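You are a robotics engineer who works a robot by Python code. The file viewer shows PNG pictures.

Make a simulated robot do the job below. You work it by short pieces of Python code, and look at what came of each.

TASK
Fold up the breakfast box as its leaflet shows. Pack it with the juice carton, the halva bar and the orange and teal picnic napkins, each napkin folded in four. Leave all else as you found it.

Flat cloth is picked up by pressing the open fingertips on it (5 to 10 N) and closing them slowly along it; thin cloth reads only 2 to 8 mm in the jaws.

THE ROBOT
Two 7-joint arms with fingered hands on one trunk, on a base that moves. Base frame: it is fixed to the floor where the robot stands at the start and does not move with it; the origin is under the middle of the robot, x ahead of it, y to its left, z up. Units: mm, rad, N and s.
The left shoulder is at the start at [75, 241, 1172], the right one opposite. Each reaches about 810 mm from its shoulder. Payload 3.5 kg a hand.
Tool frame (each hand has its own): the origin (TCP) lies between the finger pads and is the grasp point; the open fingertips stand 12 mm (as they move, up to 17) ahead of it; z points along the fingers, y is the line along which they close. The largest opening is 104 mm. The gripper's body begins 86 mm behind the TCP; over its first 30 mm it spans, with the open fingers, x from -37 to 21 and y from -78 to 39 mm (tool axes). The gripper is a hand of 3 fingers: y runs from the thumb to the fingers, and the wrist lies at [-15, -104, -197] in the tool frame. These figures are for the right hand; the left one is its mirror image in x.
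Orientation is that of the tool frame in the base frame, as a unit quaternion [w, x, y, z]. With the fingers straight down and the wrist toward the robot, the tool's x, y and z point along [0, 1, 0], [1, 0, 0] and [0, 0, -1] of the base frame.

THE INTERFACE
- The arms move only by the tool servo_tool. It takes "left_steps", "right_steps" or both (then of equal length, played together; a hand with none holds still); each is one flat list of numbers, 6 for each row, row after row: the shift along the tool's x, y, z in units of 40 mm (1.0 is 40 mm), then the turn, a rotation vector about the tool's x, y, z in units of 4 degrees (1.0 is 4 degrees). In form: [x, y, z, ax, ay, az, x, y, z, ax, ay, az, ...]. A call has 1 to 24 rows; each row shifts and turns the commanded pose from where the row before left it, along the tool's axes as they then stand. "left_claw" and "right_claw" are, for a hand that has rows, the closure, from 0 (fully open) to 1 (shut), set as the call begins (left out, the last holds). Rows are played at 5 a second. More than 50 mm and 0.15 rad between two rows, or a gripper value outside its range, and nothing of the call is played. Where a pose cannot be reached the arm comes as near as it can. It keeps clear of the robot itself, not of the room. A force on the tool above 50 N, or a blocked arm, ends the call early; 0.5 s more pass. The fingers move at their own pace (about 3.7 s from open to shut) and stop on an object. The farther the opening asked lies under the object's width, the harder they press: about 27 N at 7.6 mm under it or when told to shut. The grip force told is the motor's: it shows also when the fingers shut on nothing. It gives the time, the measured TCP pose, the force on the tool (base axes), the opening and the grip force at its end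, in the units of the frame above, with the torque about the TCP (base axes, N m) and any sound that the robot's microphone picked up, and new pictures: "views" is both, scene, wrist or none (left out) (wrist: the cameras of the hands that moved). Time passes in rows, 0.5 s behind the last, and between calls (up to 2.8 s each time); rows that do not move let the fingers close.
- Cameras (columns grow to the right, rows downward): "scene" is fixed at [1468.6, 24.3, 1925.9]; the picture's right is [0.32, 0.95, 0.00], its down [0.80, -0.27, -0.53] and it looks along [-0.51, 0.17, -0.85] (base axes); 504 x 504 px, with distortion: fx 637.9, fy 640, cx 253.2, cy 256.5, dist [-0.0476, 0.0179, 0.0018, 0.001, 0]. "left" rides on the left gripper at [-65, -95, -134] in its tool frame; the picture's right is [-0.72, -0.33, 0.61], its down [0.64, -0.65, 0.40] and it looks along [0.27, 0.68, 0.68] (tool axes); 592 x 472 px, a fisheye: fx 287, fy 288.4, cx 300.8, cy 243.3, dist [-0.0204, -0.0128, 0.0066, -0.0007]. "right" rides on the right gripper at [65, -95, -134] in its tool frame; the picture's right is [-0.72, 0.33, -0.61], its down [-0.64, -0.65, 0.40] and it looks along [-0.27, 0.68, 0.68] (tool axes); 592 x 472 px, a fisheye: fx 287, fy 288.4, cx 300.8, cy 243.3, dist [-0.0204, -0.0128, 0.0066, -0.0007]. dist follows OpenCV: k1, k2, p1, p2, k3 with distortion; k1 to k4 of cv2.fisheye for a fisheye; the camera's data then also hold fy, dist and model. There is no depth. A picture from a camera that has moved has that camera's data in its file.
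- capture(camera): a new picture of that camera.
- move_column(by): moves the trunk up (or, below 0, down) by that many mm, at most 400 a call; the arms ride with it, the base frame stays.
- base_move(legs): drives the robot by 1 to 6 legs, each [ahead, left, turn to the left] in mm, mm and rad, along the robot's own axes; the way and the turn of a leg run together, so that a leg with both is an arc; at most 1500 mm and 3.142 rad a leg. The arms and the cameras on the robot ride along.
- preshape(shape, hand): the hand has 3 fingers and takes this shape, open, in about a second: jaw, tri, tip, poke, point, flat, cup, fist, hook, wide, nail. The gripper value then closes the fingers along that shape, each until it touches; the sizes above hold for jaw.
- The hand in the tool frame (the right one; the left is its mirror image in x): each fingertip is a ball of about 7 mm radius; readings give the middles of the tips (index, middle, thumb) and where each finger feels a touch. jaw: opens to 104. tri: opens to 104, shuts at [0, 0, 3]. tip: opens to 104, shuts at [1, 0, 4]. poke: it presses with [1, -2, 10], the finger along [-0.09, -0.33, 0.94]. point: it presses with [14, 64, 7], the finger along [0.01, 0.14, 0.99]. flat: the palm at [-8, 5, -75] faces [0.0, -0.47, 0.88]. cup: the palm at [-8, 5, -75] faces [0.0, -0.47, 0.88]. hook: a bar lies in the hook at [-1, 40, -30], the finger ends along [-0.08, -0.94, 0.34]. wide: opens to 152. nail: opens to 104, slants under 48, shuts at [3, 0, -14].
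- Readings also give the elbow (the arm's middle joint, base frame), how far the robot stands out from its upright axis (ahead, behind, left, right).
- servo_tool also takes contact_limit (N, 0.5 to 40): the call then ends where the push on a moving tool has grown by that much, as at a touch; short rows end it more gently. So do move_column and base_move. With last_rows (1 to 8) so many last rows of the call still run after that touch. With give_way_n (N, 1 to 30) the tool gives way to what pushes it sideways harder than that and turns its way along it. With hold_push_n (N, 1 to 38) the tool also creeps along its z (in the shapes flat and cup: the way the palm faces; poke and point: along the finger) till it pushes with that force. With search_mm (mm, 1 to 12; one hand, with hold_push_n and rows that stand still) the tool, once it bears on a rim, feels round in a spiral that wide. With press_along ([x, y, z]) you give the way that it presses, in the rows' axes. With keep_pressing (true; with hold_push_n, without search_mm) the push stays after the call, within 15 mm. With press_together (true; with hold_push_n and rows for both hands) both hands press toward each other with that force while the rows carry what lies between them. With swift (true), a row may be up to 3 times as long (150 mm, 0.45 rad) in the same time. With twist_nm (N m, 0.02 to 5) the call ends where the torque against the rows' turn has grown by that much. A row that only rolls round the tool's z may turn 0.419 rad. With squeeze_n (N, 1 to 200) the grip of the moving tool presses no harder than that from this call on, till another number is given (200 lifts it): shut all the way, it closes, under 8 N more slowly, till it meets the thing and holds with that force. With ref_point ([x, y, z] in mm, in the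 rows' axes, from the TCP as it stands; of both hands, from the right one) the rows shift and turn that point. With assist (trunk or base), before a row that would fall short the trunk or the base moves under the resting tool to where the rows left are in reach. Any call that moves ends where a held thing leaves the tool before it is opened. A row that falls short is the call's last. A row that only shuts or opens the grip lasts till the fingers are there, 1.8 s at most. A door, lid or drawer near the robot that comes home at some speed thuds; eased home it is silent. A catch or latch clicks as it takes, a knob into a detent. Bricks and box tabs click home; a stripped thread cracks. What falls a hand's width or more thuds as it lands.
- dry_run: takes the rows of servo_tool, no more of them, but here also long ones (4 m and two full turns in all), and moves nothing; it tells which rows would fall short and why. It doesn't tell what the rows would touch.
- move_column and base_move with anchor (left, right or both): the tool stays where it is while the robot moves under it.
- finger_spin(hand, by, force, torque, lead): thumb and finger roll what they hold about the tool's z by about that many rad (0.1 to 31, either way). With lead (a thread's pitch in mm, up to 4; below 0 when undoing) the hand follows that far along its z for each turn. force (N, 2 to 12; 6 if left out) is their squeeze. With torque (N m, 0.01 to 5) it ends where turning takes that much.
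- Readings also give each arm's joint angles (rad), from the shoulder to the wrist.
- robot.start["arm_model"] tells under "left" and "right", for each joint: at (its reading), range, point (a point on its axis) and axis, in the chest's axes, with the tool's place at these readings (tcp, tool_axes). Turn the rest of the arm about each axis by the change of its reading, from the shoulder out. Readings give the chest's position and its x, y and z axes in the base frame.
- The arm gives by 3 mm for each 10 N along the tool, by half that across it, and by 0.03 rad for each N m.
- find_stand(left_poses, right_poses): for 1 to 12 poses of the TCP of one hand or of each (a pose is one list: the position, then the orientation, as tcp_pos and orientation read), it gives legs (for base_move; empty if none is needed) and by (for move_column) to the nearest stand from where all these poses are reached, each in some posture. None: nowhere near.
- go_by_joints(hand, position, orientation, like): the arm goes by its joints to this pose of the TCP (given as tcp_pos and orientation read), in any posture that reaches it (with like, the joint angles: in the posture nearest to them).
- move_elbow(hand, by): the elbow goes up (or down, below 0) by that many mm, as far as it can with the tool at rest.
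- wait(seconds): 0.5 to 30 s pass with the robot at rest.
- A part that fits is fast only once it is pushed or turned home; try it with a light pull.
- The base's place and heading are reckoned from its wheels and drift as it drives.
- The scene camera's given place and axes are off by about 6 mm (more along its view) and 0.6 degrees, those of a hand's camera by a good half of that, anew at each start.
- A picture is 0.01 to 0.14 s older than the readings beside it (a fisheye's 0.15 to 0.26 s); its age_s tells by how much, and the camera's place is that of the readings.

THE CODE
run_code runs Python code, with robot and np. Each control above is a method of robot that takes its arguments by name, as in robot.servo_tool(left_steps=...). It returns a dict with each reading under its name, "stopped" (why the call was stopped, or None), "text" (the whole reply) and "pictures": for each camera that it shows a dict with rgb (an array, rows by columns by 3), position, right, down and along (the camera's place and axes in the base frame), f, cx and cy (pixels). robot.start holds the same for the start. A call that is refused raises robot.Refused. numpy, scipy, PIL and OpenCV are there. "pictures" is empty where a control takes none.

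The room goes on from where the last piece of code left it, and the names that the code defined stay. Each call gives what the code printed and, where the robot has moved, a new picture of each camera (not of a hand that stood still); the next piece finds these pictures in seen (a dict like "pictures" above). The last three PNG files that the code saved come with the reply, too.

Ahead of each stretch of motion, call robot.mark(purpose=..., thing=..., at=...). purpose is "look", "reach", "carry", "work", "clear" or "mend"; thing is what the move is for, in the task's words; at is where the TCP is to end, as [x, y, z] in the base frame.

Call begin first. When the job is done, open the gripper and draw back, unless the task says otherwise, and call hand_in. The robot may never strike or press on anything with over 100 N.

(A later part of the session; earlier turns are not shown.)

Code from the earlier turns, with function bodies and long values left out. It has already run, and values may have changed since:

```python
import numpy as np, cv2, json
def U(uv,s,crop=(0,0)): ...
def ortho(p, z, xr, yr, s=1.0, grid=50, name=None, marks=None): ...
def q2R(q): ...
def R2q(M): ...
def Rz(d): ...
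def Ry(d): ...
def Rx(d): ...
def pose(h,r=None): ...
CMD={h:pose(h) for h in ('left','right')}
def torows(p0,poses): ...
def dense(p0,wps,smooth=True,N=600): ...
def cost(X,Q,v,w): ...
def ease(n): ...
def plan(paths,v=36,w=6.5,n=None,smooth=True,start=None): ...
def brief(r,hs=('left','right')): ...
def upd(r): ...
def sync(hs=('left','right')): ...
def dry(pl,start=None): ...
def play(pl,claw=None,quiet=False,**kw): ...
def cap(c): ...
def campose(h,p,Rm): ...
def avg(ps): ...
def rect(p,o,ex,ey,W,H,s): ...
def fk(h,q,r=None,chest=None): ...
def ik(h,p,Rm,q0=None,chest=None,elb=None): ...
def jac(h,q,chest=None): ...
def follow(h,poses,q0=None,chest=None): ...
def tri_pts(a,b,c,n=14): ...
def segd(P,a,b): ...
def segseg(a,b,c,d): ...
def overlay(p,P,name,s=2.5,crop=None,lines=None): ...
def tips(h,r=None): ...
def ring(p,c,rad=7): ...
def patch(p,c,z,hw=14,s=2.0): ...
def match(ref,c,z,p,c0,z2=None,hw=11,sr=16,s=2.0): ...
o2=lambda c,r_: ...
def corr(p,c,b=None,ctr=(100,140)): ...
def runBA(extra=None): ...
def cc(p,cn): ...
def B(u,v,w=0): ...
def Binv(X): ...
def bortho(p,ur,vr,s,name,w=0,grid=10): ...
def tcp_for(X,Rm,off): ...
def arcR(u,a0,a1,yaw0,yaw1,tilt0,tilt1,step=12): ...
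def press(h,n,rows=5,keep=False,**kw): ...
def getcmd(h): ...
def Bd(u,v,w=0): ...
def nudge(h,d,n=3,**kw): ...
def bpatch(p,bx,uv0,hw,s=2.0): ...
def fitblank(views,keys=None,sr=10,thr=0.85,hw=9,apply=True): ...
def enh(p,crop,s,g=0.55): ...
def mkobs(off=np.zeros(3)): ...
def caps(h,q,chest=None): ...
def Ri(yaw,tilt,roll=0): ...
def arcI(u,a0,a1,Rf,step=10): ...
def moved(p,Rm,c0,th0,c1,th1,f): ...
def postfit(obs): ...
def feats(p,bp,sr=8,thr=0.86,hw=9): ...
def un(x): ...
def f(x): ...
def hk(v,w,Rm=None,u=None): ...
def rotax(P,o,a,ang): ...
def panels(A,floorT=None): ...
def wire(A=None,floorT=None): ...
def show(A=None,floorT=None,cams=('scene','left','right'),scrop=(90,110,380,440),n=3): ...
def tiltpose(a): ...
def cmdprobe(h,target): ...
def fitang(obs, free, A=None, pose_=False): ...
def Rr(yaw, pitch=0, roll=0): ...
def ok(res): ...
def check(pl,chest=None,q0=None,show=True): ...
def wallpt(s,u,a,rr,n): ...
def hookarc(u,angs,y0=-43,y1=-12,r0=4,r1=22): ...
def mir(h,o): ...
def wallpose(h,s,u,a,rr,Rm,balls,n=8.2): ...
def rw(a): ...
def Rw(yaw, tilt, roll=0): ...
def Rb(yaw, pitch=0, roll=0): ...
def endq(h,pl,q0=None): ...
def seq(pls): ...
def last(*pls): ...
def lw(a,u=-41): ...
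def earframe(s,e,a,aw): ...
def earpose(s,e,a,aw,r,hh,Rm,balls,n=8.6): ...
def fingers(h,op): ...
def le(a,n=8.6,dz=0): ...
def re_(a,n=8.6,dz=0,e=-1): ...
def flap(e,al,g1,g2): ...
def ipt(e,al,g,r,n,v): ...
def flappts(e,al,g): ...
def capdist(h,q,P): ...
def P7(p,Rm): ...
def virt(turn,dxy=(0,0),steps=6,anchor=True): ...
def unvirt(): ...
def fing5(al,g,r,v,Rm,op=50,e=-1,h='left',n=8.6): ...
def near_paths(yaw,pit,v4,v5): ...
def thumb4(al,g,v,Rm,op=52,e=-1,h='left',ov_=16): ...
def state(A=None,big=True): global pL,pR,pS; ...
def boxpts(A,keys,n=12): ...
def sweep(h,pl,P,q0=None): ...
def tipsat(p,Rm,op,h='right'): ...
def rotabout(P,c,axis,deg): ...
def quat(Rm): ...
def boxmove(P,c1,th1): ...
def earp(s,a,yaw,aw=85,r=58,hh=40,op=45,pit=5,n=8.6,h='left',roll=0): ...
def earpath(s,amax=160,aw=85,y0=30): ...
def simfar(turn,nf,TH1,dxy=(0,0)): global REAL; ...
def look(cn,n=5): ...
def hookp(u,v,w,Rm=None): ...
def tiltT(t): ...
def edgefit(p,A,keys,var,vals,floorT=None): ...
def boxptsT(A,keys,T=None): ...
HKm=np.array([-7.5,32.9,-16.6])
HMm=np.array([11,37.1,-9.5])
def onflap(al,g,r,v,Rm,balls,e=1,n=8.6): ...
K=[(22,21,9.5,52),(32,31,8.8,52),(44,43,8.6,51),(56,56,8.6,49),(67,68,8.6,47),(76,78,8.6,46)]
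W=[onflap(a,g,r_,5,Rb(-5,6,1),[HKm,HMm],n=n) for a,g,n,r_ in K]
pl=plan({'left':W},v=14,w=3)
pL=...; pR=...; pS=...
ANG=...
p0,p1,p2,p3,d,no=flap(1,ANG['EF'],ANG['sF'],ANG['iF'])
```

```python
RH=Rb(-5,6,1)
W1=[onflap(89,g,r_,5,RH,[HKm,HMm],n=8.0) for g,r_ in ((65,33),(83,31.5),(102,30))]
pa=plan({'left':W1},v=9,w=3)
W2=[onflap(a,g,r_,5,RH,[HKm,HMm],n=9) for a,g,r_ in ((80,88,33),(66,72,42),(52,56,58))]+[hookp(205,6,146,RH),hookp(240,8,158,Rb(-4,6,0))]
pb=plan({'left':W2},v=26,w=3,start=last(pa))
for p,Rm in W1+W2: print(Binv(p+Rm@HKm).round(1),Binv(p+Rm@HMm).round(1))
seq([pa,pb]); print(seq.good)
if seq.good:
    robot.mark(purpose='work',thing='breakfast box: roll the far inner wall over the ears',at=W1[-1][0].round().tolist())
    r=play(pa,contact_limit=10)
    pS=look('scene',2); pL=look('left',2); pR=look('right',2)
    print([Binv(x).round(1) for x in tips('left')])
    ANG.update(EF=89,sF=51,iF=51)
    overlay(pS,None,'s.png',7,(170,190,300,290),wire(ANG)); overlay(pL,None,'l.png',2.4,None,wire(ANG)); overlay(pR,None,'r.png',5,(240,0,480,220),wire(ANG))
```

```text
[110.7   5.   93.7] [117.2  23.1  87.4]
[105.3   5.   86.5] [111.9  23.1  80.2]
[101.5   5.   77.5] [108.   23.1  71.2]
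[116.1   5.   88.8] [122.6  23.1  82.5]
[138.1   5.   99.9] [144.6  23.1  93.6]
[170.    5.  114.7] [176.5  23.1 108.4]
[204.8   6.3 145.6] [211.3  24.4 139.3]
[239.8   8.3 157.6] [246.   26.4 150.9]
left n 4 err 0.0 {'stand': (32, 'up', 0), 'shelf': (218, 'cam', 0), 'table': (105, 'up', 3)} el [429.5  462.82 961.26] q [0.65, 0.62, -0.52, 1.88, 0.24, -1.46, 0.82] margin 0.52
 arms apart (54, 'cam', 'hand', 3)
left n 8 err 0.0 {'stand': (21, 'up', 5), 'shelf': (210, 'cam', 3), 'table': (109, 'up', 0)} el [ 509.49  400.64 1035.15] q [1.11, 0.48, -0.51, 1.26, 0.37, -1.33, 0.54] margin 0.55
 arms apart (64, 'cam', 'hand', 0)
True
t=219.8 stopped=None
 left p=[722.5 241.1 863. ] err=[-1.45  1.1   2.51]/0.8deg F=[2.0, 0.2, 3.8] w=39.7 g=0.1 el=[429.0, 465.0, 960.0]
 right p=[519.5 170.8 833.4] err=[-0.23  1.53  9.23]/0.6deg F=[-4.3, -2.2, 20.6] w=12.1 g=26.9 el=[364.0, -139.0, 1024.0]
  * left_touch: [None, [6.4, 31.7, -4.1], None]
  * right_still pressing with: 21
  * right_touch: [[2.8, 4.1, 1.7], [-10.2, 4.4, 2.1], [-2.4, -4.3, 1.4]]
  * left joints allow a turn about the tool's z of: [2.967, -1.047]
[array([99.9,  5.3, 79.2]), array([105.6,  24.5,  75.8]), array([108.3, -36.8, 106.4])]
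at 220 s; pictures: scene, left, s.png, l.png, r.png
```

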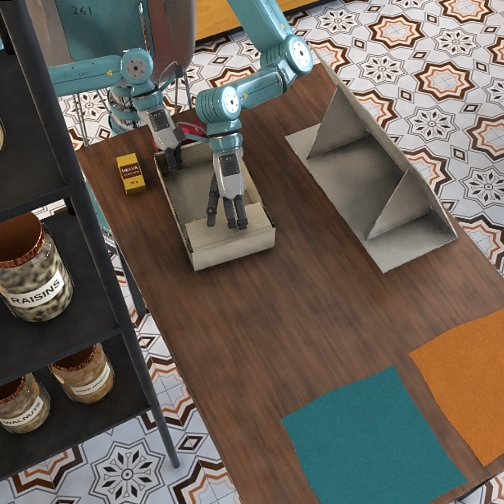

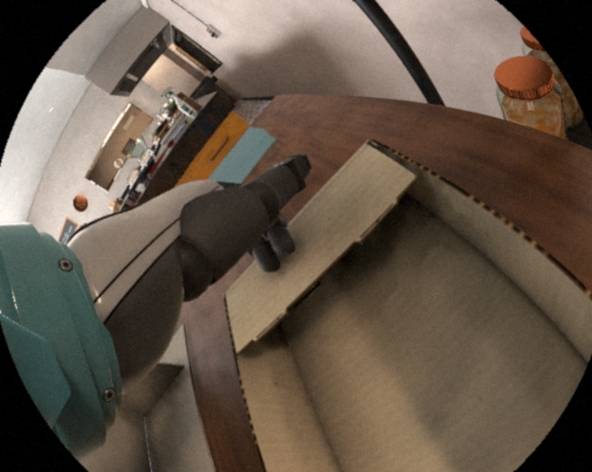

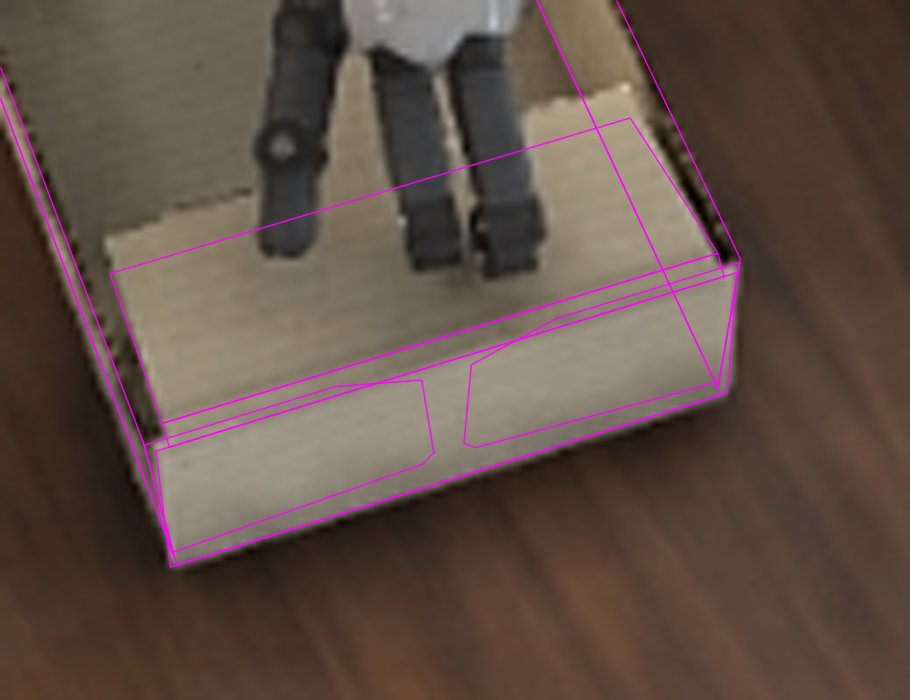

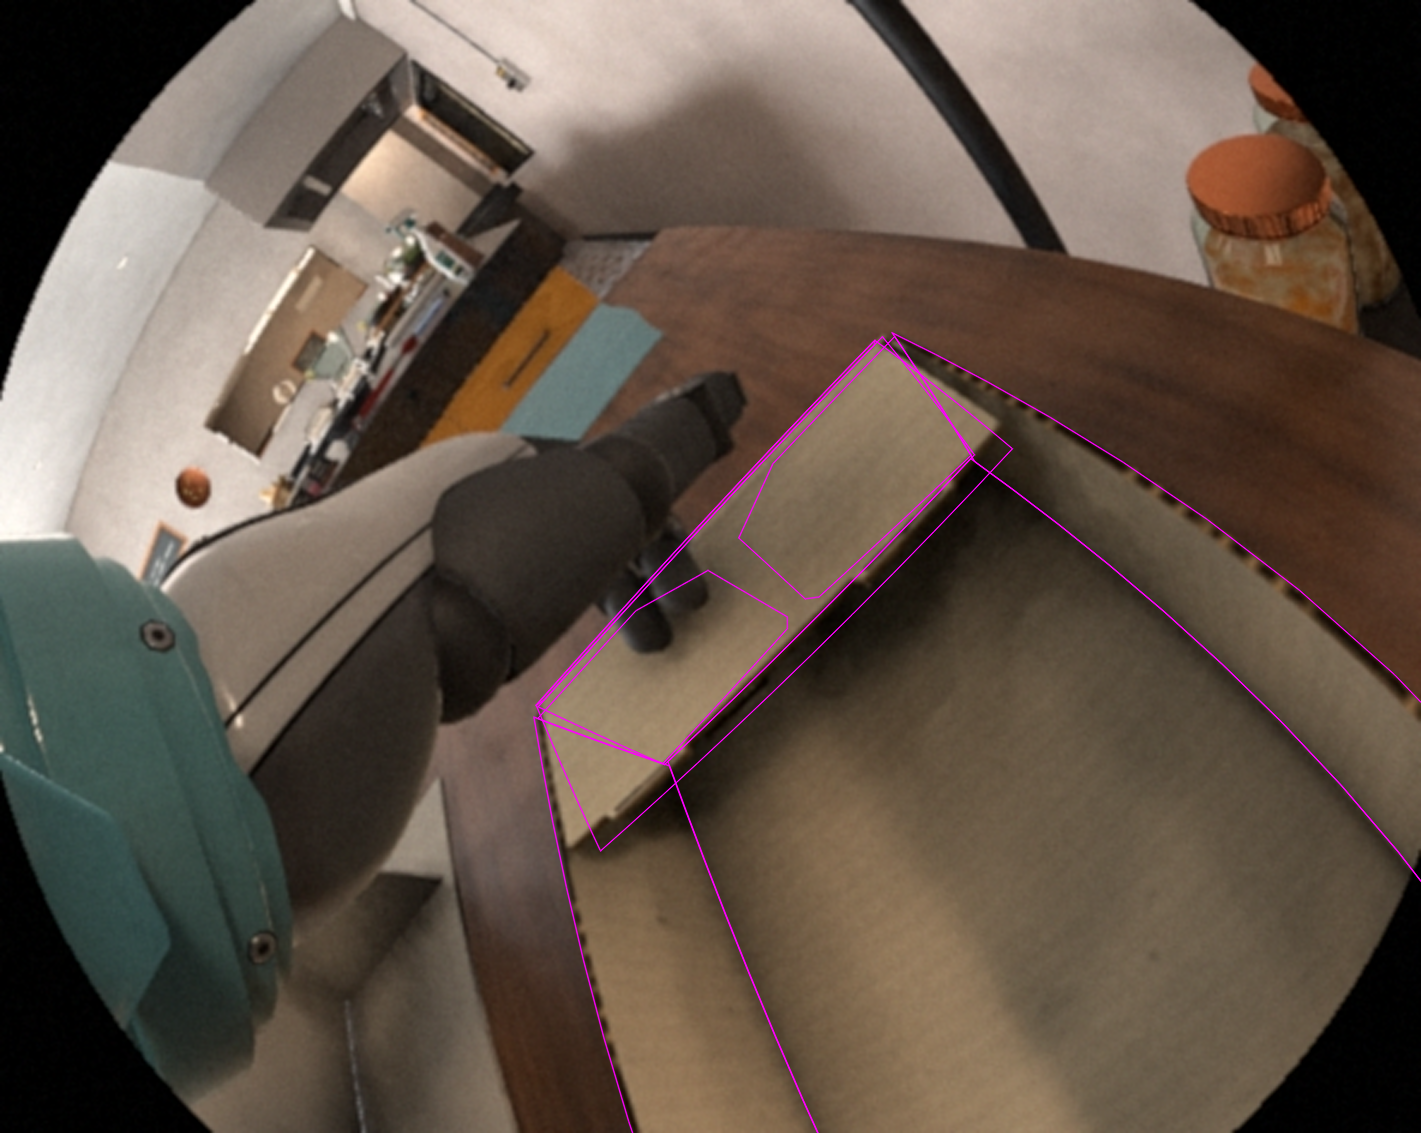

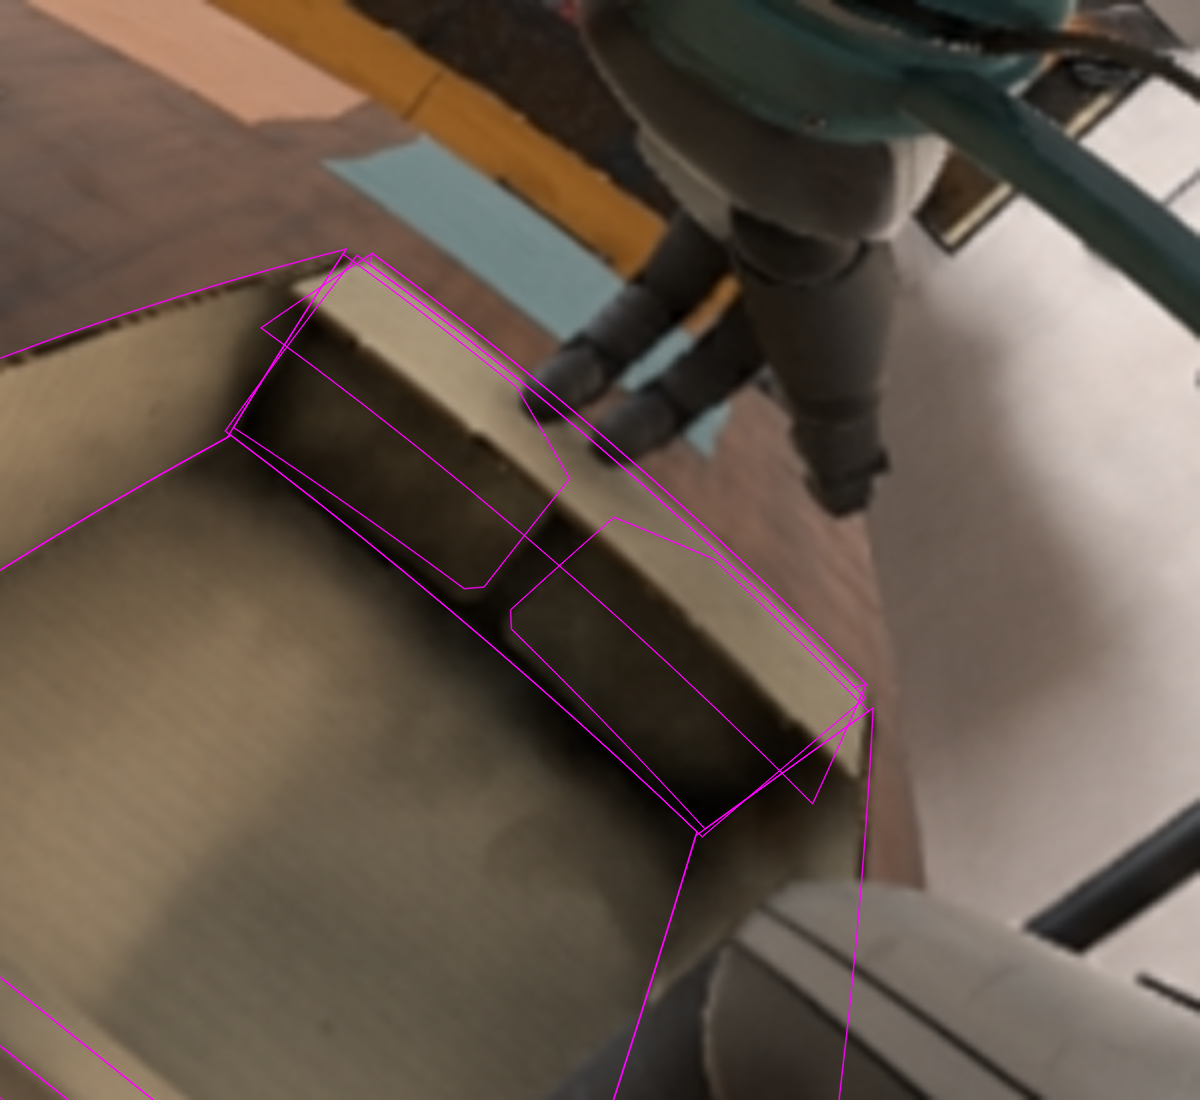

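```python
pb=plan({'left':W2},v=24,w=3); seq([pb])
if seq.good:
    robot.mark(purpose='reach',thing='breakfast box: far inner wall, with the jaw',at=W2[-1][0].round().tolist())
    r=play(pb)
    pS=look('scene',3); pL=look('left',3); pR=look('right',3)
    ANG.update(EF=48,sF=24,iF=24)
    print([Binv(x).round(1) for x in tips('left')])
    overlay(pS,None,'s.png',7,(170,190,300,310),wire(ANG)); overlay(pL,None,'l.png',2.4,None,wire(ANG)); overlay(pR,None,'r.png',5,(240,0,480,220),wire(ANG))
```

```text
left n 9 err 0.0 {'stand': (20, 'up', 5), 'shelf': (210, 'cam', 3), 'table': (108, 'up', 0)} el [ 509.2   400.24 1035.25] q [1.11, 0.48, -0.51, 1.26, 0.37, -1.33, 0.54] margin 0.55
 arms apart (63, 'cam', 'hand', 0)
t=222.0 stopped=None
 left p=[859.5 248.8 941.4] err=[-2.34  1.05  0.98]/0.3deg F=[-0.2, 0.1, -0.2] w=40.0 g=0.1 el=[509.0, 401.0, 1032.0]
 right p=[519.5 170.9 833.4] err=[-0.23  1.63  9.23]/0.5deg F=[-4.5, -2.7, 20.5] w=12.1 g=27.6 el=[364.0, -139.0, 1024.0]
  * right_still pressing with: 21
  * right_touch: [[1.3, 4.7, 2.0], [-10.3, 5.3, 1.2], [-2.0, -4.7, 1.1]]
  * left joints allow a turn about the tool's z of: [1.222, -1.222]
[array([237.5,   8.4, 157.4]), array([244.1,  26.7, 151.6]), array([246.6, -33.2, 185.2])]
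at 222 s; pictures: scene, left, s.png, l.png, r.png
```

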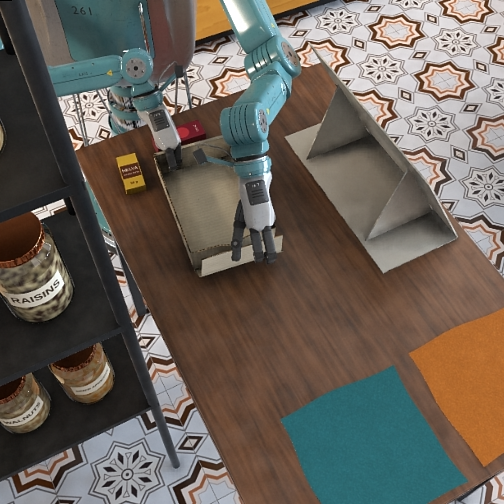

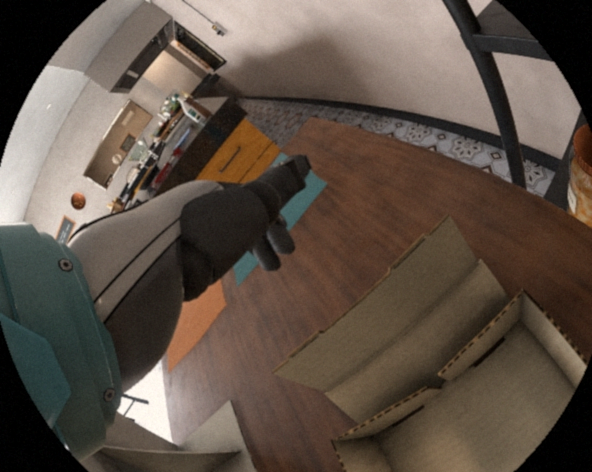

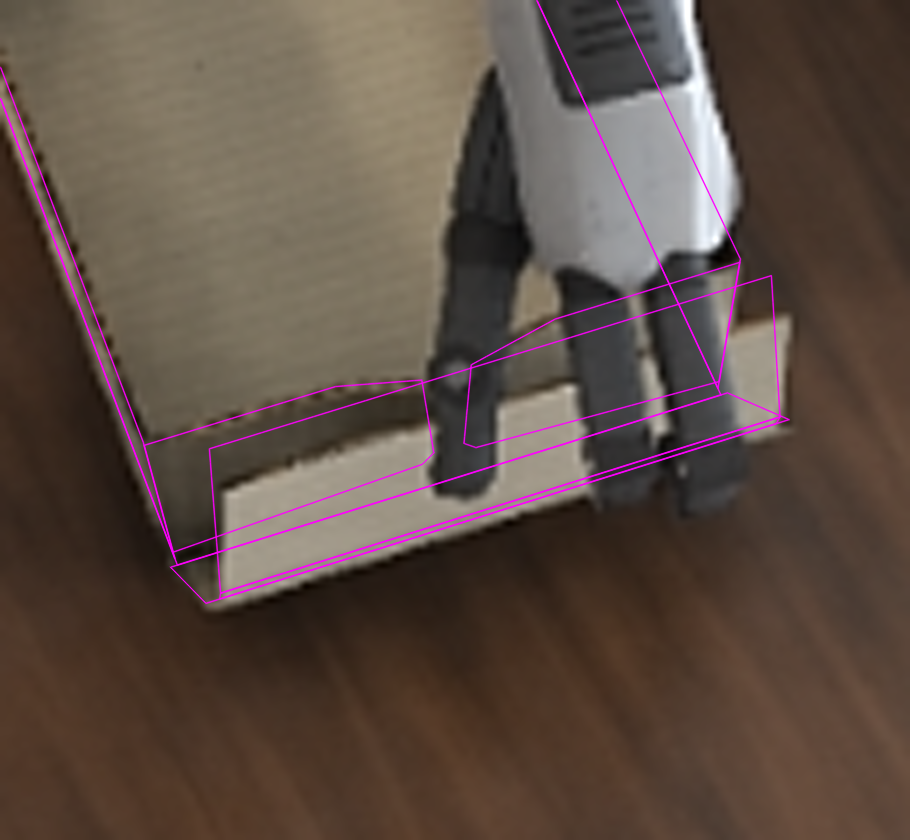

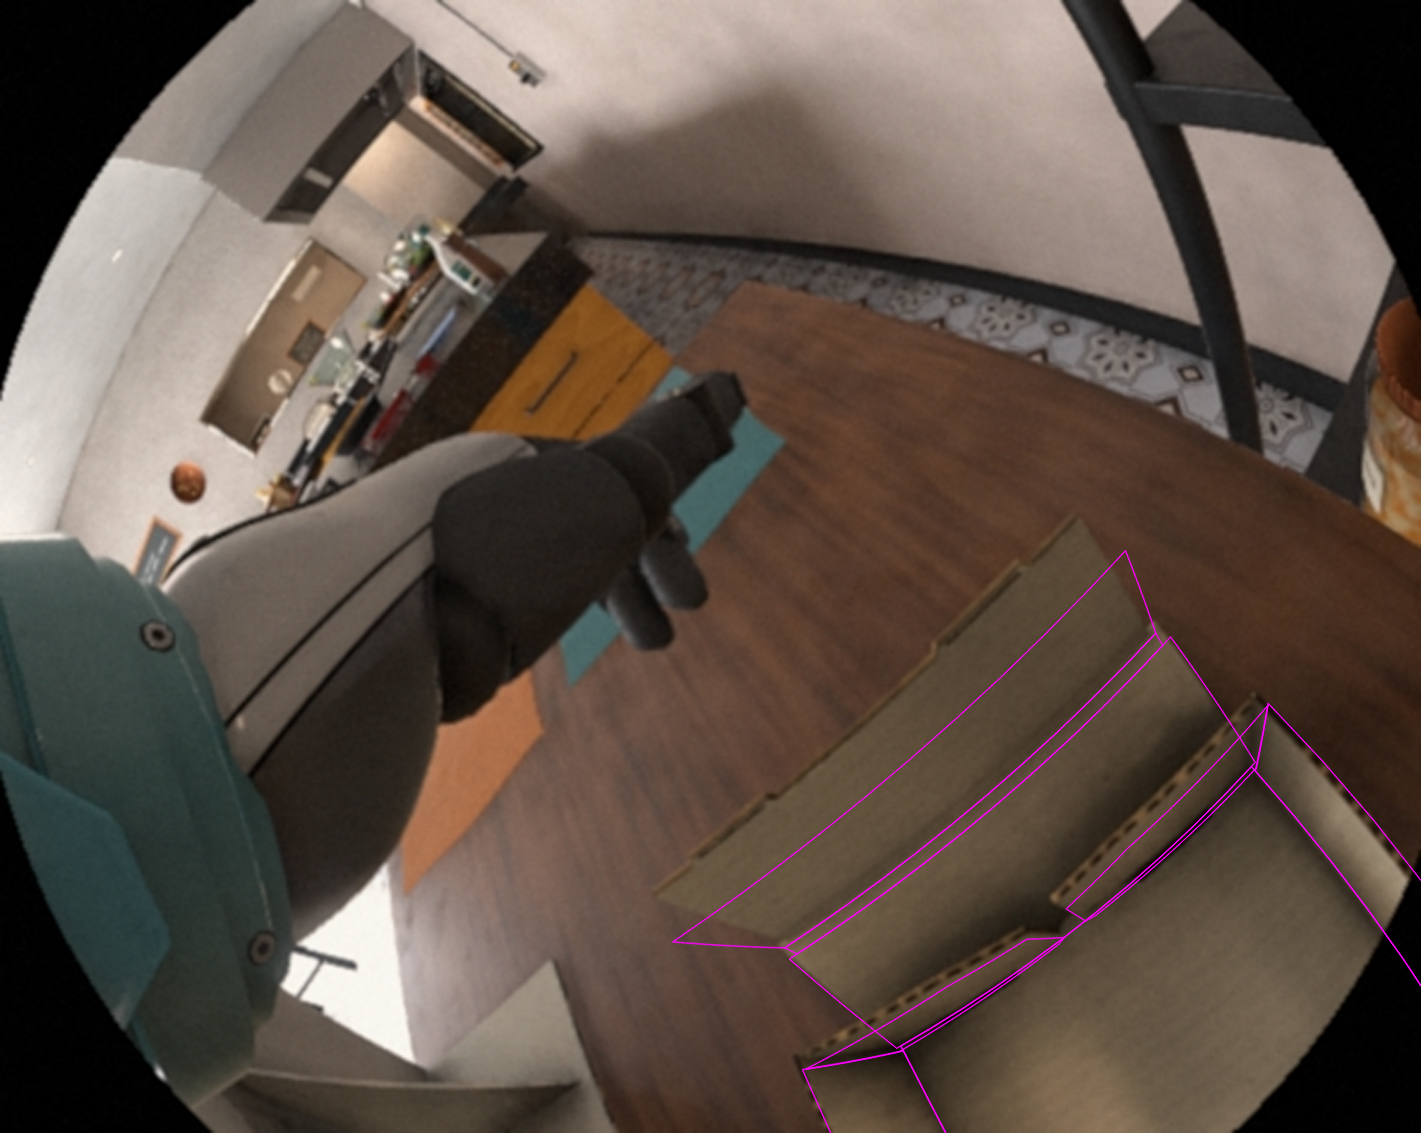

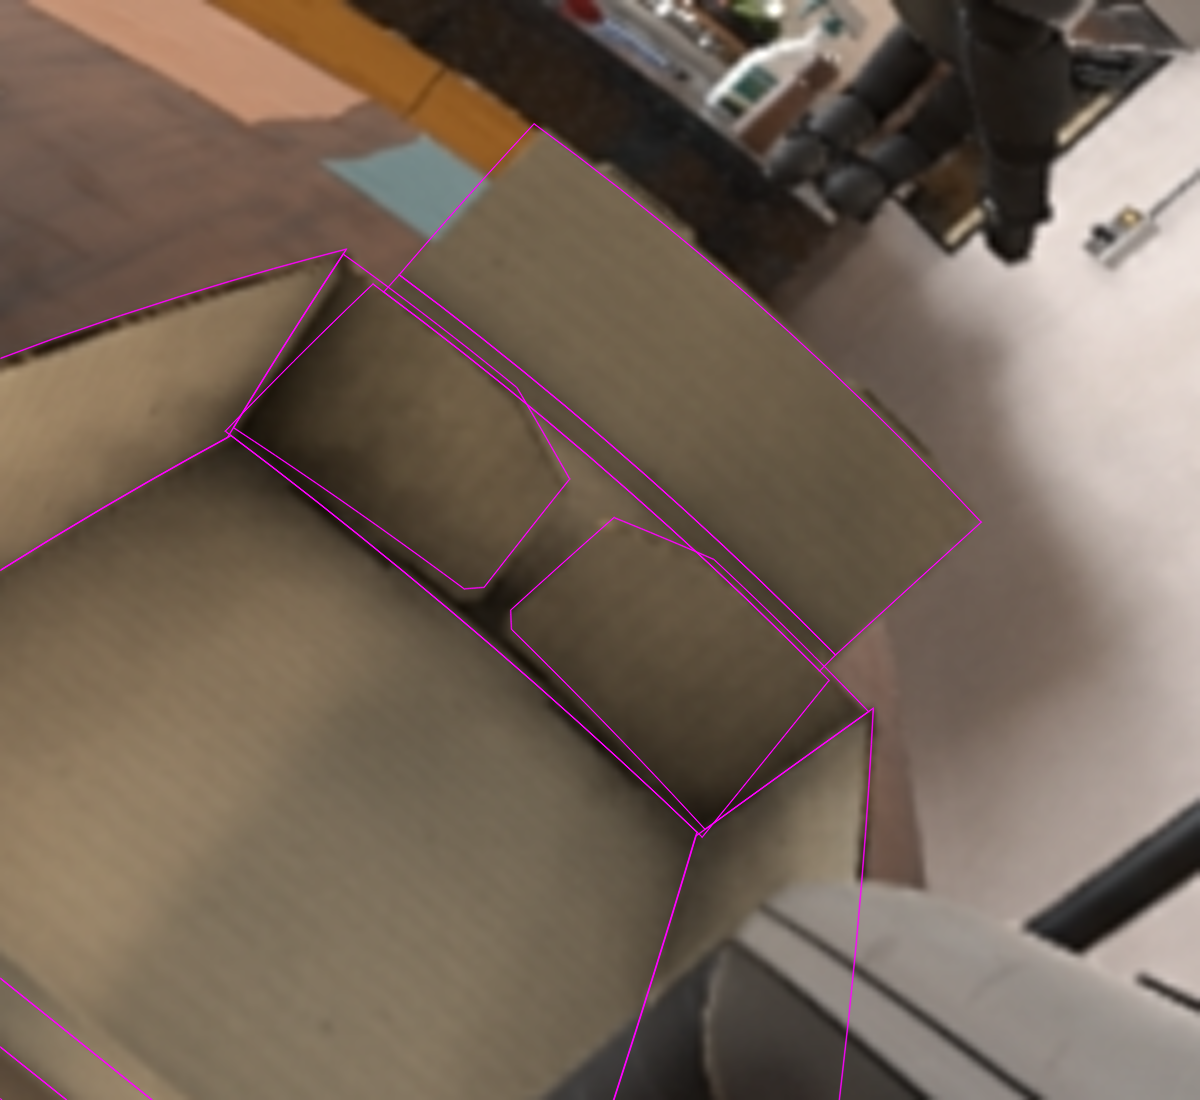

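```python
ANG=fitang([(pS,'iF',1,np.array([170+223/7,190+491/7])-0.5),(pS,'iF',2,np.array([170+791/7,190+314/7])-0.5),(pL,'iF',1,np.array([1079/2.4,514/2.4])-.5),(pL,'iF',2,np.array([654/2.4,893/2.4])-.5),(pL,'EF',1,np.array([1158/2.4,624/2.4])-.5),(pL,'wL',2,np.array([797/2.4,1058/2.4])-.5),(pL,'wR',2,np.array([1256/2.4,695/2.4])-.5)],['EF','iF'],dict(ANG,sF=20),pose_=False)
print(flap(1,ANG['EF'],ANG['sF'],ANG['iF'])[:4])
fitblank([pR],keys=['sFL0','sFL1','sFR0','sFR1'],sr=8,thr=.6,apply=False) if 0 else None
def thumbp(al,g,r,v,pit,op,n=8.6,yaw=-3):
    Rm=Rb(yaw,pit,0); return onflap(al,g,r,v,Rm,[np.array([0,-8-op/2,3])],n=n)
OP=48
TS=[(46,39,74,17,5),(46,39,50,17,3),(52,60,48,11,-3),(58,82,46,8.8,-11),(67,95,44,8.6,-17),(79,93,43,8.6,-18),(88,92,42,8.6,-17)]
WT=[thumbp(a,g,r_,12,pit,OP,n) for a,g,r_,n,pit in TS]
for (a,g,*_),w_ in zip(TS,WT): print(a,g,tipsat(*w_,OP,'left'),flap(1,a,g/2,g/2)[1].round(1))
pa=plan({'left':WT[:2]},n=10); pb=plan({'left':WT[2:5]},v=13,w=3,start=last(pa)); pc=plan({'left':WT[5:]},v=10,w=3,start=last(pb))
seq([pa,pb,pc]); print(seq.good)
```

```text
{'EF': np.float64(49.3), 'iF': np.float64(10.2)} res [0.9, 1.4, 0.6, 1.5, 0.6, 0.2, 1.2, 0.4, 6.0, 5.7, 2.3, 4.8, 5.1, 3.5] [653.3  221.76 802.8 ] 2.2
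(array([138.1,  -1.4]), array([180.48,  47.89]), array([182.95,  54.44]), array([194.54, 116.87]))
46 39 [array([272.5,   2.7, 128.5]), array([273.4,  19.7, 128.5]), array([209.5,  12. , 124. ])] [183.3  45.4]
46 39 [array([270.5,   2.7, 102.4]), array([271.4,  19.7, 102.4]), array([207.4,  12. , 100.1])] [183.3  45.4]
52 60 [array([234.3,   2.7, 101.1]), array([235.2,  19.7, 101.1]), array([171.3,  12. , 105.4])] [178.1  49.8]
58 82 [array([203.6,   2.8,  83.8]), array([204.5,  19.7,  83.8]), array([141.9,  12. ,  96.9])] [172.5  53.7]
67 95 [array([181.4,   2.8,  67.1]), array([182.3,  19.8,  67.1]), array([121.4,  12. ,  86.6])] [163.5  58.4]
79 93 [array([164.7,   2.9,  62. ]), array([165.6,  19.8,  62. ]), array([105.1,  12. ,  82.6])] [150.5  62.4]
88 92 [array([153.5,   2.8,  57.7]), array([154.4,  19.8,  57.7]), array([93.5, 12. , 77.2])] [140.4  63.6]
left n 10 err 0.0 {'stand': (31, 'up', 0), 'shelf': (211, 'cam', 9), 'table': (179, 'up', 0)} el [ 522.42  363.56 1053.58] q [1.21, 0.37, -0.53, 0.91, 0.36, -1.18, 0.46] margin 0.68
 arms apart (94, 'up', 'cam', 9)
left n 10 err 0.0 {'stand': (51, 'up', 4), 'shelf': (212, 'cam', 9), 'table': (185, 'up', 9)} el [ 516.43  369.88 1041.29] q [1.16, 0.38, -0.5, 1.03, 0.49, -1.56, 0.47] margin 0.45
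 arms apart (92, 'up', 'cam', 9)
left n 4 err 0.0 {'stand': (46, 'up', 3), 'shelf': (204, 'cam', 3), 'table': (162, 'up', 3)} el [ 501.9   386.83 1017.8 ] q [1.05, 0.43, -0.49, 1.23, 0.5, -1.62, 0.54] margin 0.38
 arms apart (92, 'up', 'cam', 0)
True
at 222 s; pictures: none, as the robot has not moved
```

```python
robot.mark(purpose='reach',thing='breakfast box: far inner wall, with the jaw',at=WT[1][0].round().tolist())
r=upd(robot.preshape(shape='jaw',hand='left')); brief(r); print(r['left_fingertips'],[Binv(x).round(1) for x in tips('left')])
# stay high while the jaw narrows, then down behind the flap
pa=plan({'left':[(WT[0][0]+[-8,0,10],WT[0][1]),WT[0]]},n=9); seq([pa])
if seq.good and not r['stopped']:
    r=play(pa,claw={'left':1-OP/104},squeeze_n=200); print(r['left_fingertips'],[Binv(x).round(1) for x in tips('left')])
    pL=look('left',2); overlay(pL,None,'l.png',2.4,None,wire(ANG))
```

```text
t=222.9 stopped=None
 left p=[859.2 248.8 941.2] err=[-2.64  1.05  0.78]/0.4deg F=[-0.2, 0.2, -0.5] w=96.4 g=0.0 el=[509.0, 402.0, 1031.0]
 right p=[519.6 170.9 833.4] err=[-0.13  1.63  9.23]/0.6deg F=[-4.5, -2.5, 20.7] w=12.1 g=27.2 el=[364.0, -139.0, 1024.0]
  * right_still pressing with: 21
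  * right_touch: [[1.5, 5.6, 2.0], [-10.4, 5.2, 2.3], [-1.4, -4.2, 0.9]]
[[-6.5, 56.2, 3.5], [11.1, 56.3, 2.6], [-7.0, -54.8, 2.6]] [array([262.4,   8.6, 141.1]), array([263.7,  26.1, 142.1]), array([152.2,  16.1, 129.8])]
left n 9 err 0.0 {'stand': (31, 'up', 0), 'shelf': (220, 'cam', 8), 'table': (179, 'up', 0)} el [ 523.58  368.7  1057.07] q [1.22, 0.39, -0.52, 0.98, 0.35, -1.22, 0.48] margin 0.68
 arms apart (98, 'up', 'cam', 8)
t=225.2 stopped=None
 left p=[891.9 242.1 933.8] err=[-1.94  0.74  1.26]/0.3deg F=[-0.6, 0.1, 0.3] w=48.0 g=0.1 el=[524.0, 371.0, 1054.0]
 right p=[519.7 170.9 833.4] err=[-0.03  1.63  9.23]/0.6deg F=[-4.1, -2.1, 20.6] w=12.1 g=26.8 el=[364.0, -139.0, 1024.0]
  * right_still pressing with: 21
  * right_touch: [[1.4, 4.2, 1.4], [-10.8, 5.6, 2.3], [-1.6, -4.4, 1.1]]
  * left joints allow a turn about the tool's z of: [0.873, -0.873]
[[-5.5, 30.5, 4.2], [10.5, 30.5, 4.2], [-0.3, -32.1, 3.1]] [array([269.6,   4.1, 129.6]), array([270.5,  20. , 129.6]), array([207.5,  12.5, 125. ])]
at 225 s; pictures: scene, left, l.png
```

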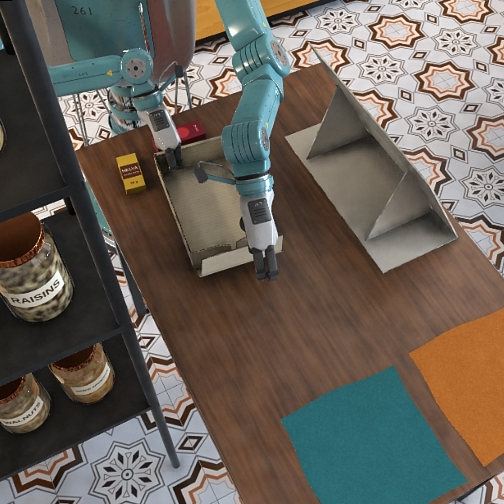

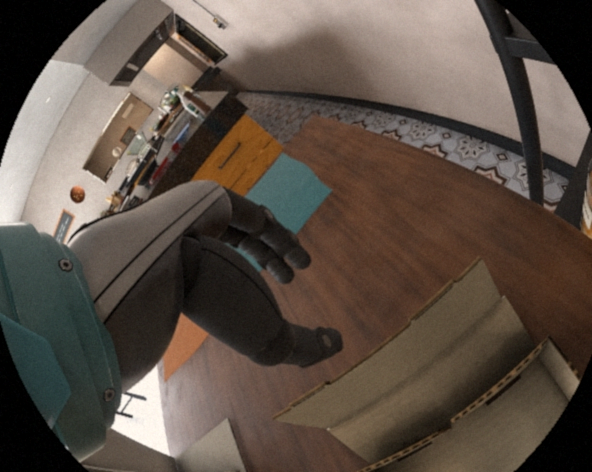

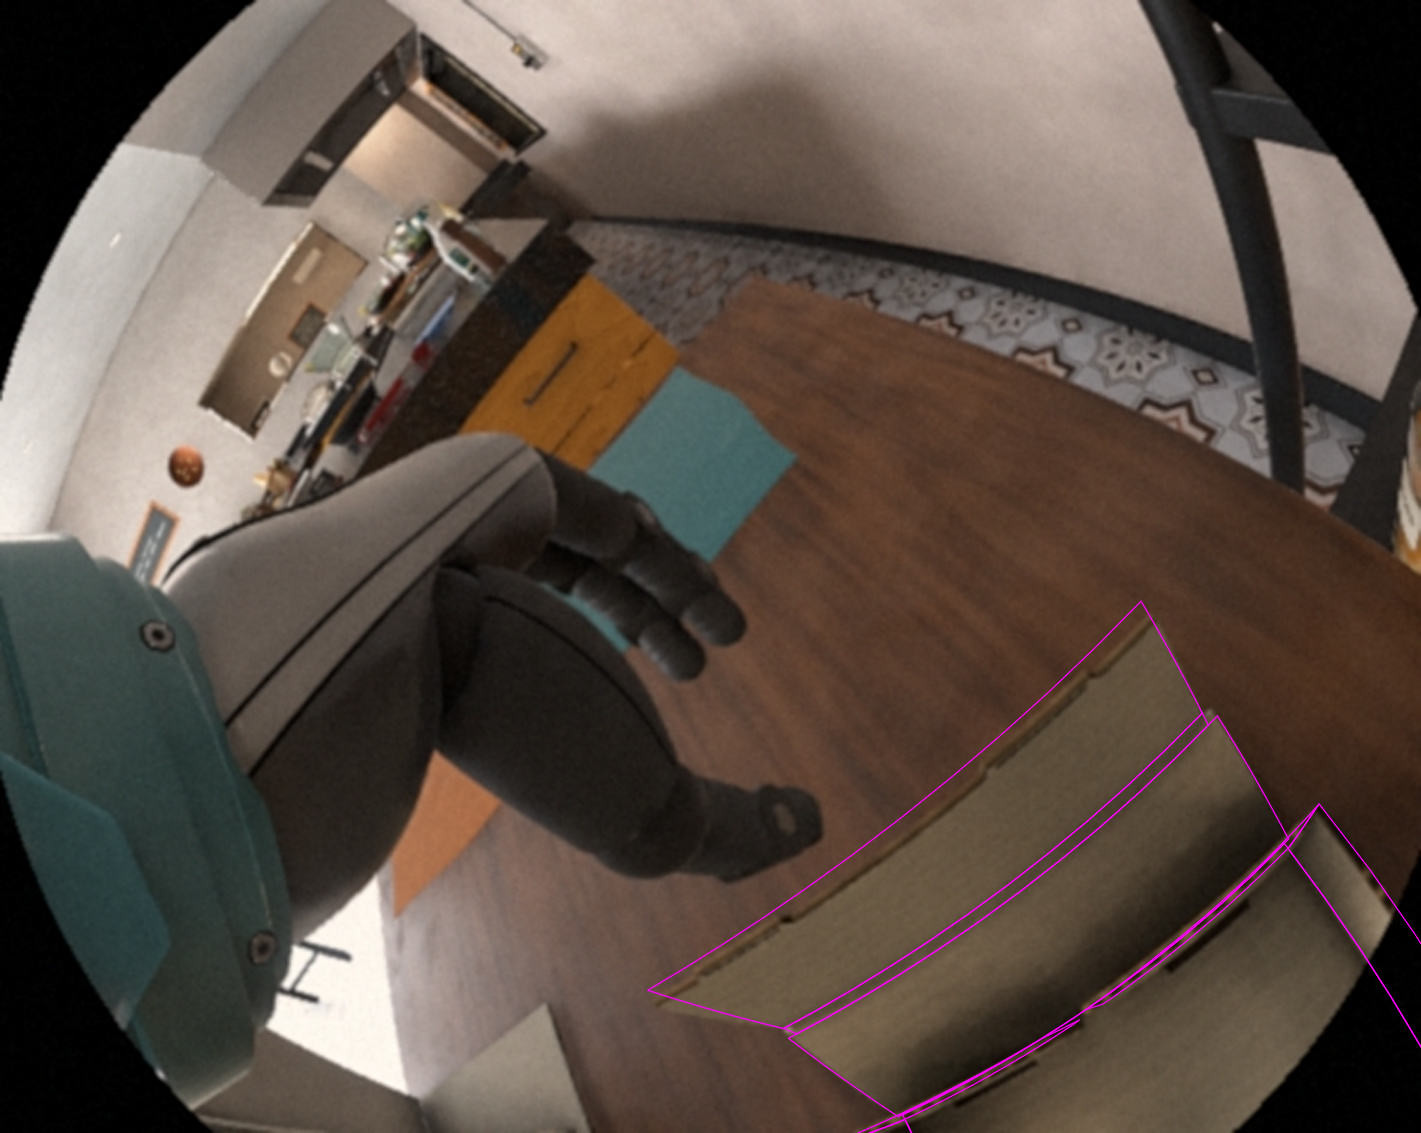

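```python
pb=plan({'left':WT[1:5]},v=13,w=3); seq([pb])
if seq.good:
    robot.mark(purpose='work',thing='breakfast box: roll the far inner wall over the ears',at=WT[4][0].round().tolist())
    r=play(pb); print([Binv(x).round(1) for x in tips('left')])
    pS=look('scene',2); pL=look('left',2); pR=look('right',2)
    ANG.update(EF=67,sF=47,iF=48)
    overlay(pS,None,'s.png',7,(170,190,300,310),wire(ANG)); overlay(pL,None,'l.png',2.4,None,wire(ANG)); overlay(pR,None,'r.png',5,(240,0,480,220),wire(ANG))
```

```text
left n 12 err 0.0 {'stand': (52, 'up', 6), 'shelf': (211, 'cam', 2), 'table': (185, 'up', 11)} el [ 516.3   369.41 1040.95] q [1.16, 0.38, -0.5, 1.03, 0.49, -1.56, 0.46] margin 0.45
 arms apart (92, 'up', 'cam', 11)
t=228.0 stopped=None
 left p=[804.2 239.2 883.8] err=[-1.43  1.23  0.91]/0.1deg F=[0.8, 0.2, 2.4] w=49.0 g=0.0 el=[517.0, 374.0, 1041.0]
 right p=[519.7 170.9 833.4] err=[-0.03  1.63  9.23]/0.6deg F=[-4.3, -2.0, 21.0] w=12.1 g=27.3 el=[364.0, -139.0, 1024.0]
  * left_touch: [None, None, [-3.2, -36.3, 10.6]]
  * right_still pressing with: 21
  * right_touch: [[2.5, 5.0, 1.4], [-10.3, 4.6, 1.9], [-2.3, -3.5, 1.4]]
  * left joints allow a turn about the tool's z of: [0.873, -0.873]
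[array([179.1,   4.7,  68.1]), array([179.9,  20.7,  68.1]), array([118.7,  13.1,  87.9])]
at 228 s; pictures: scene, left, s.png, l.png, r.png
```

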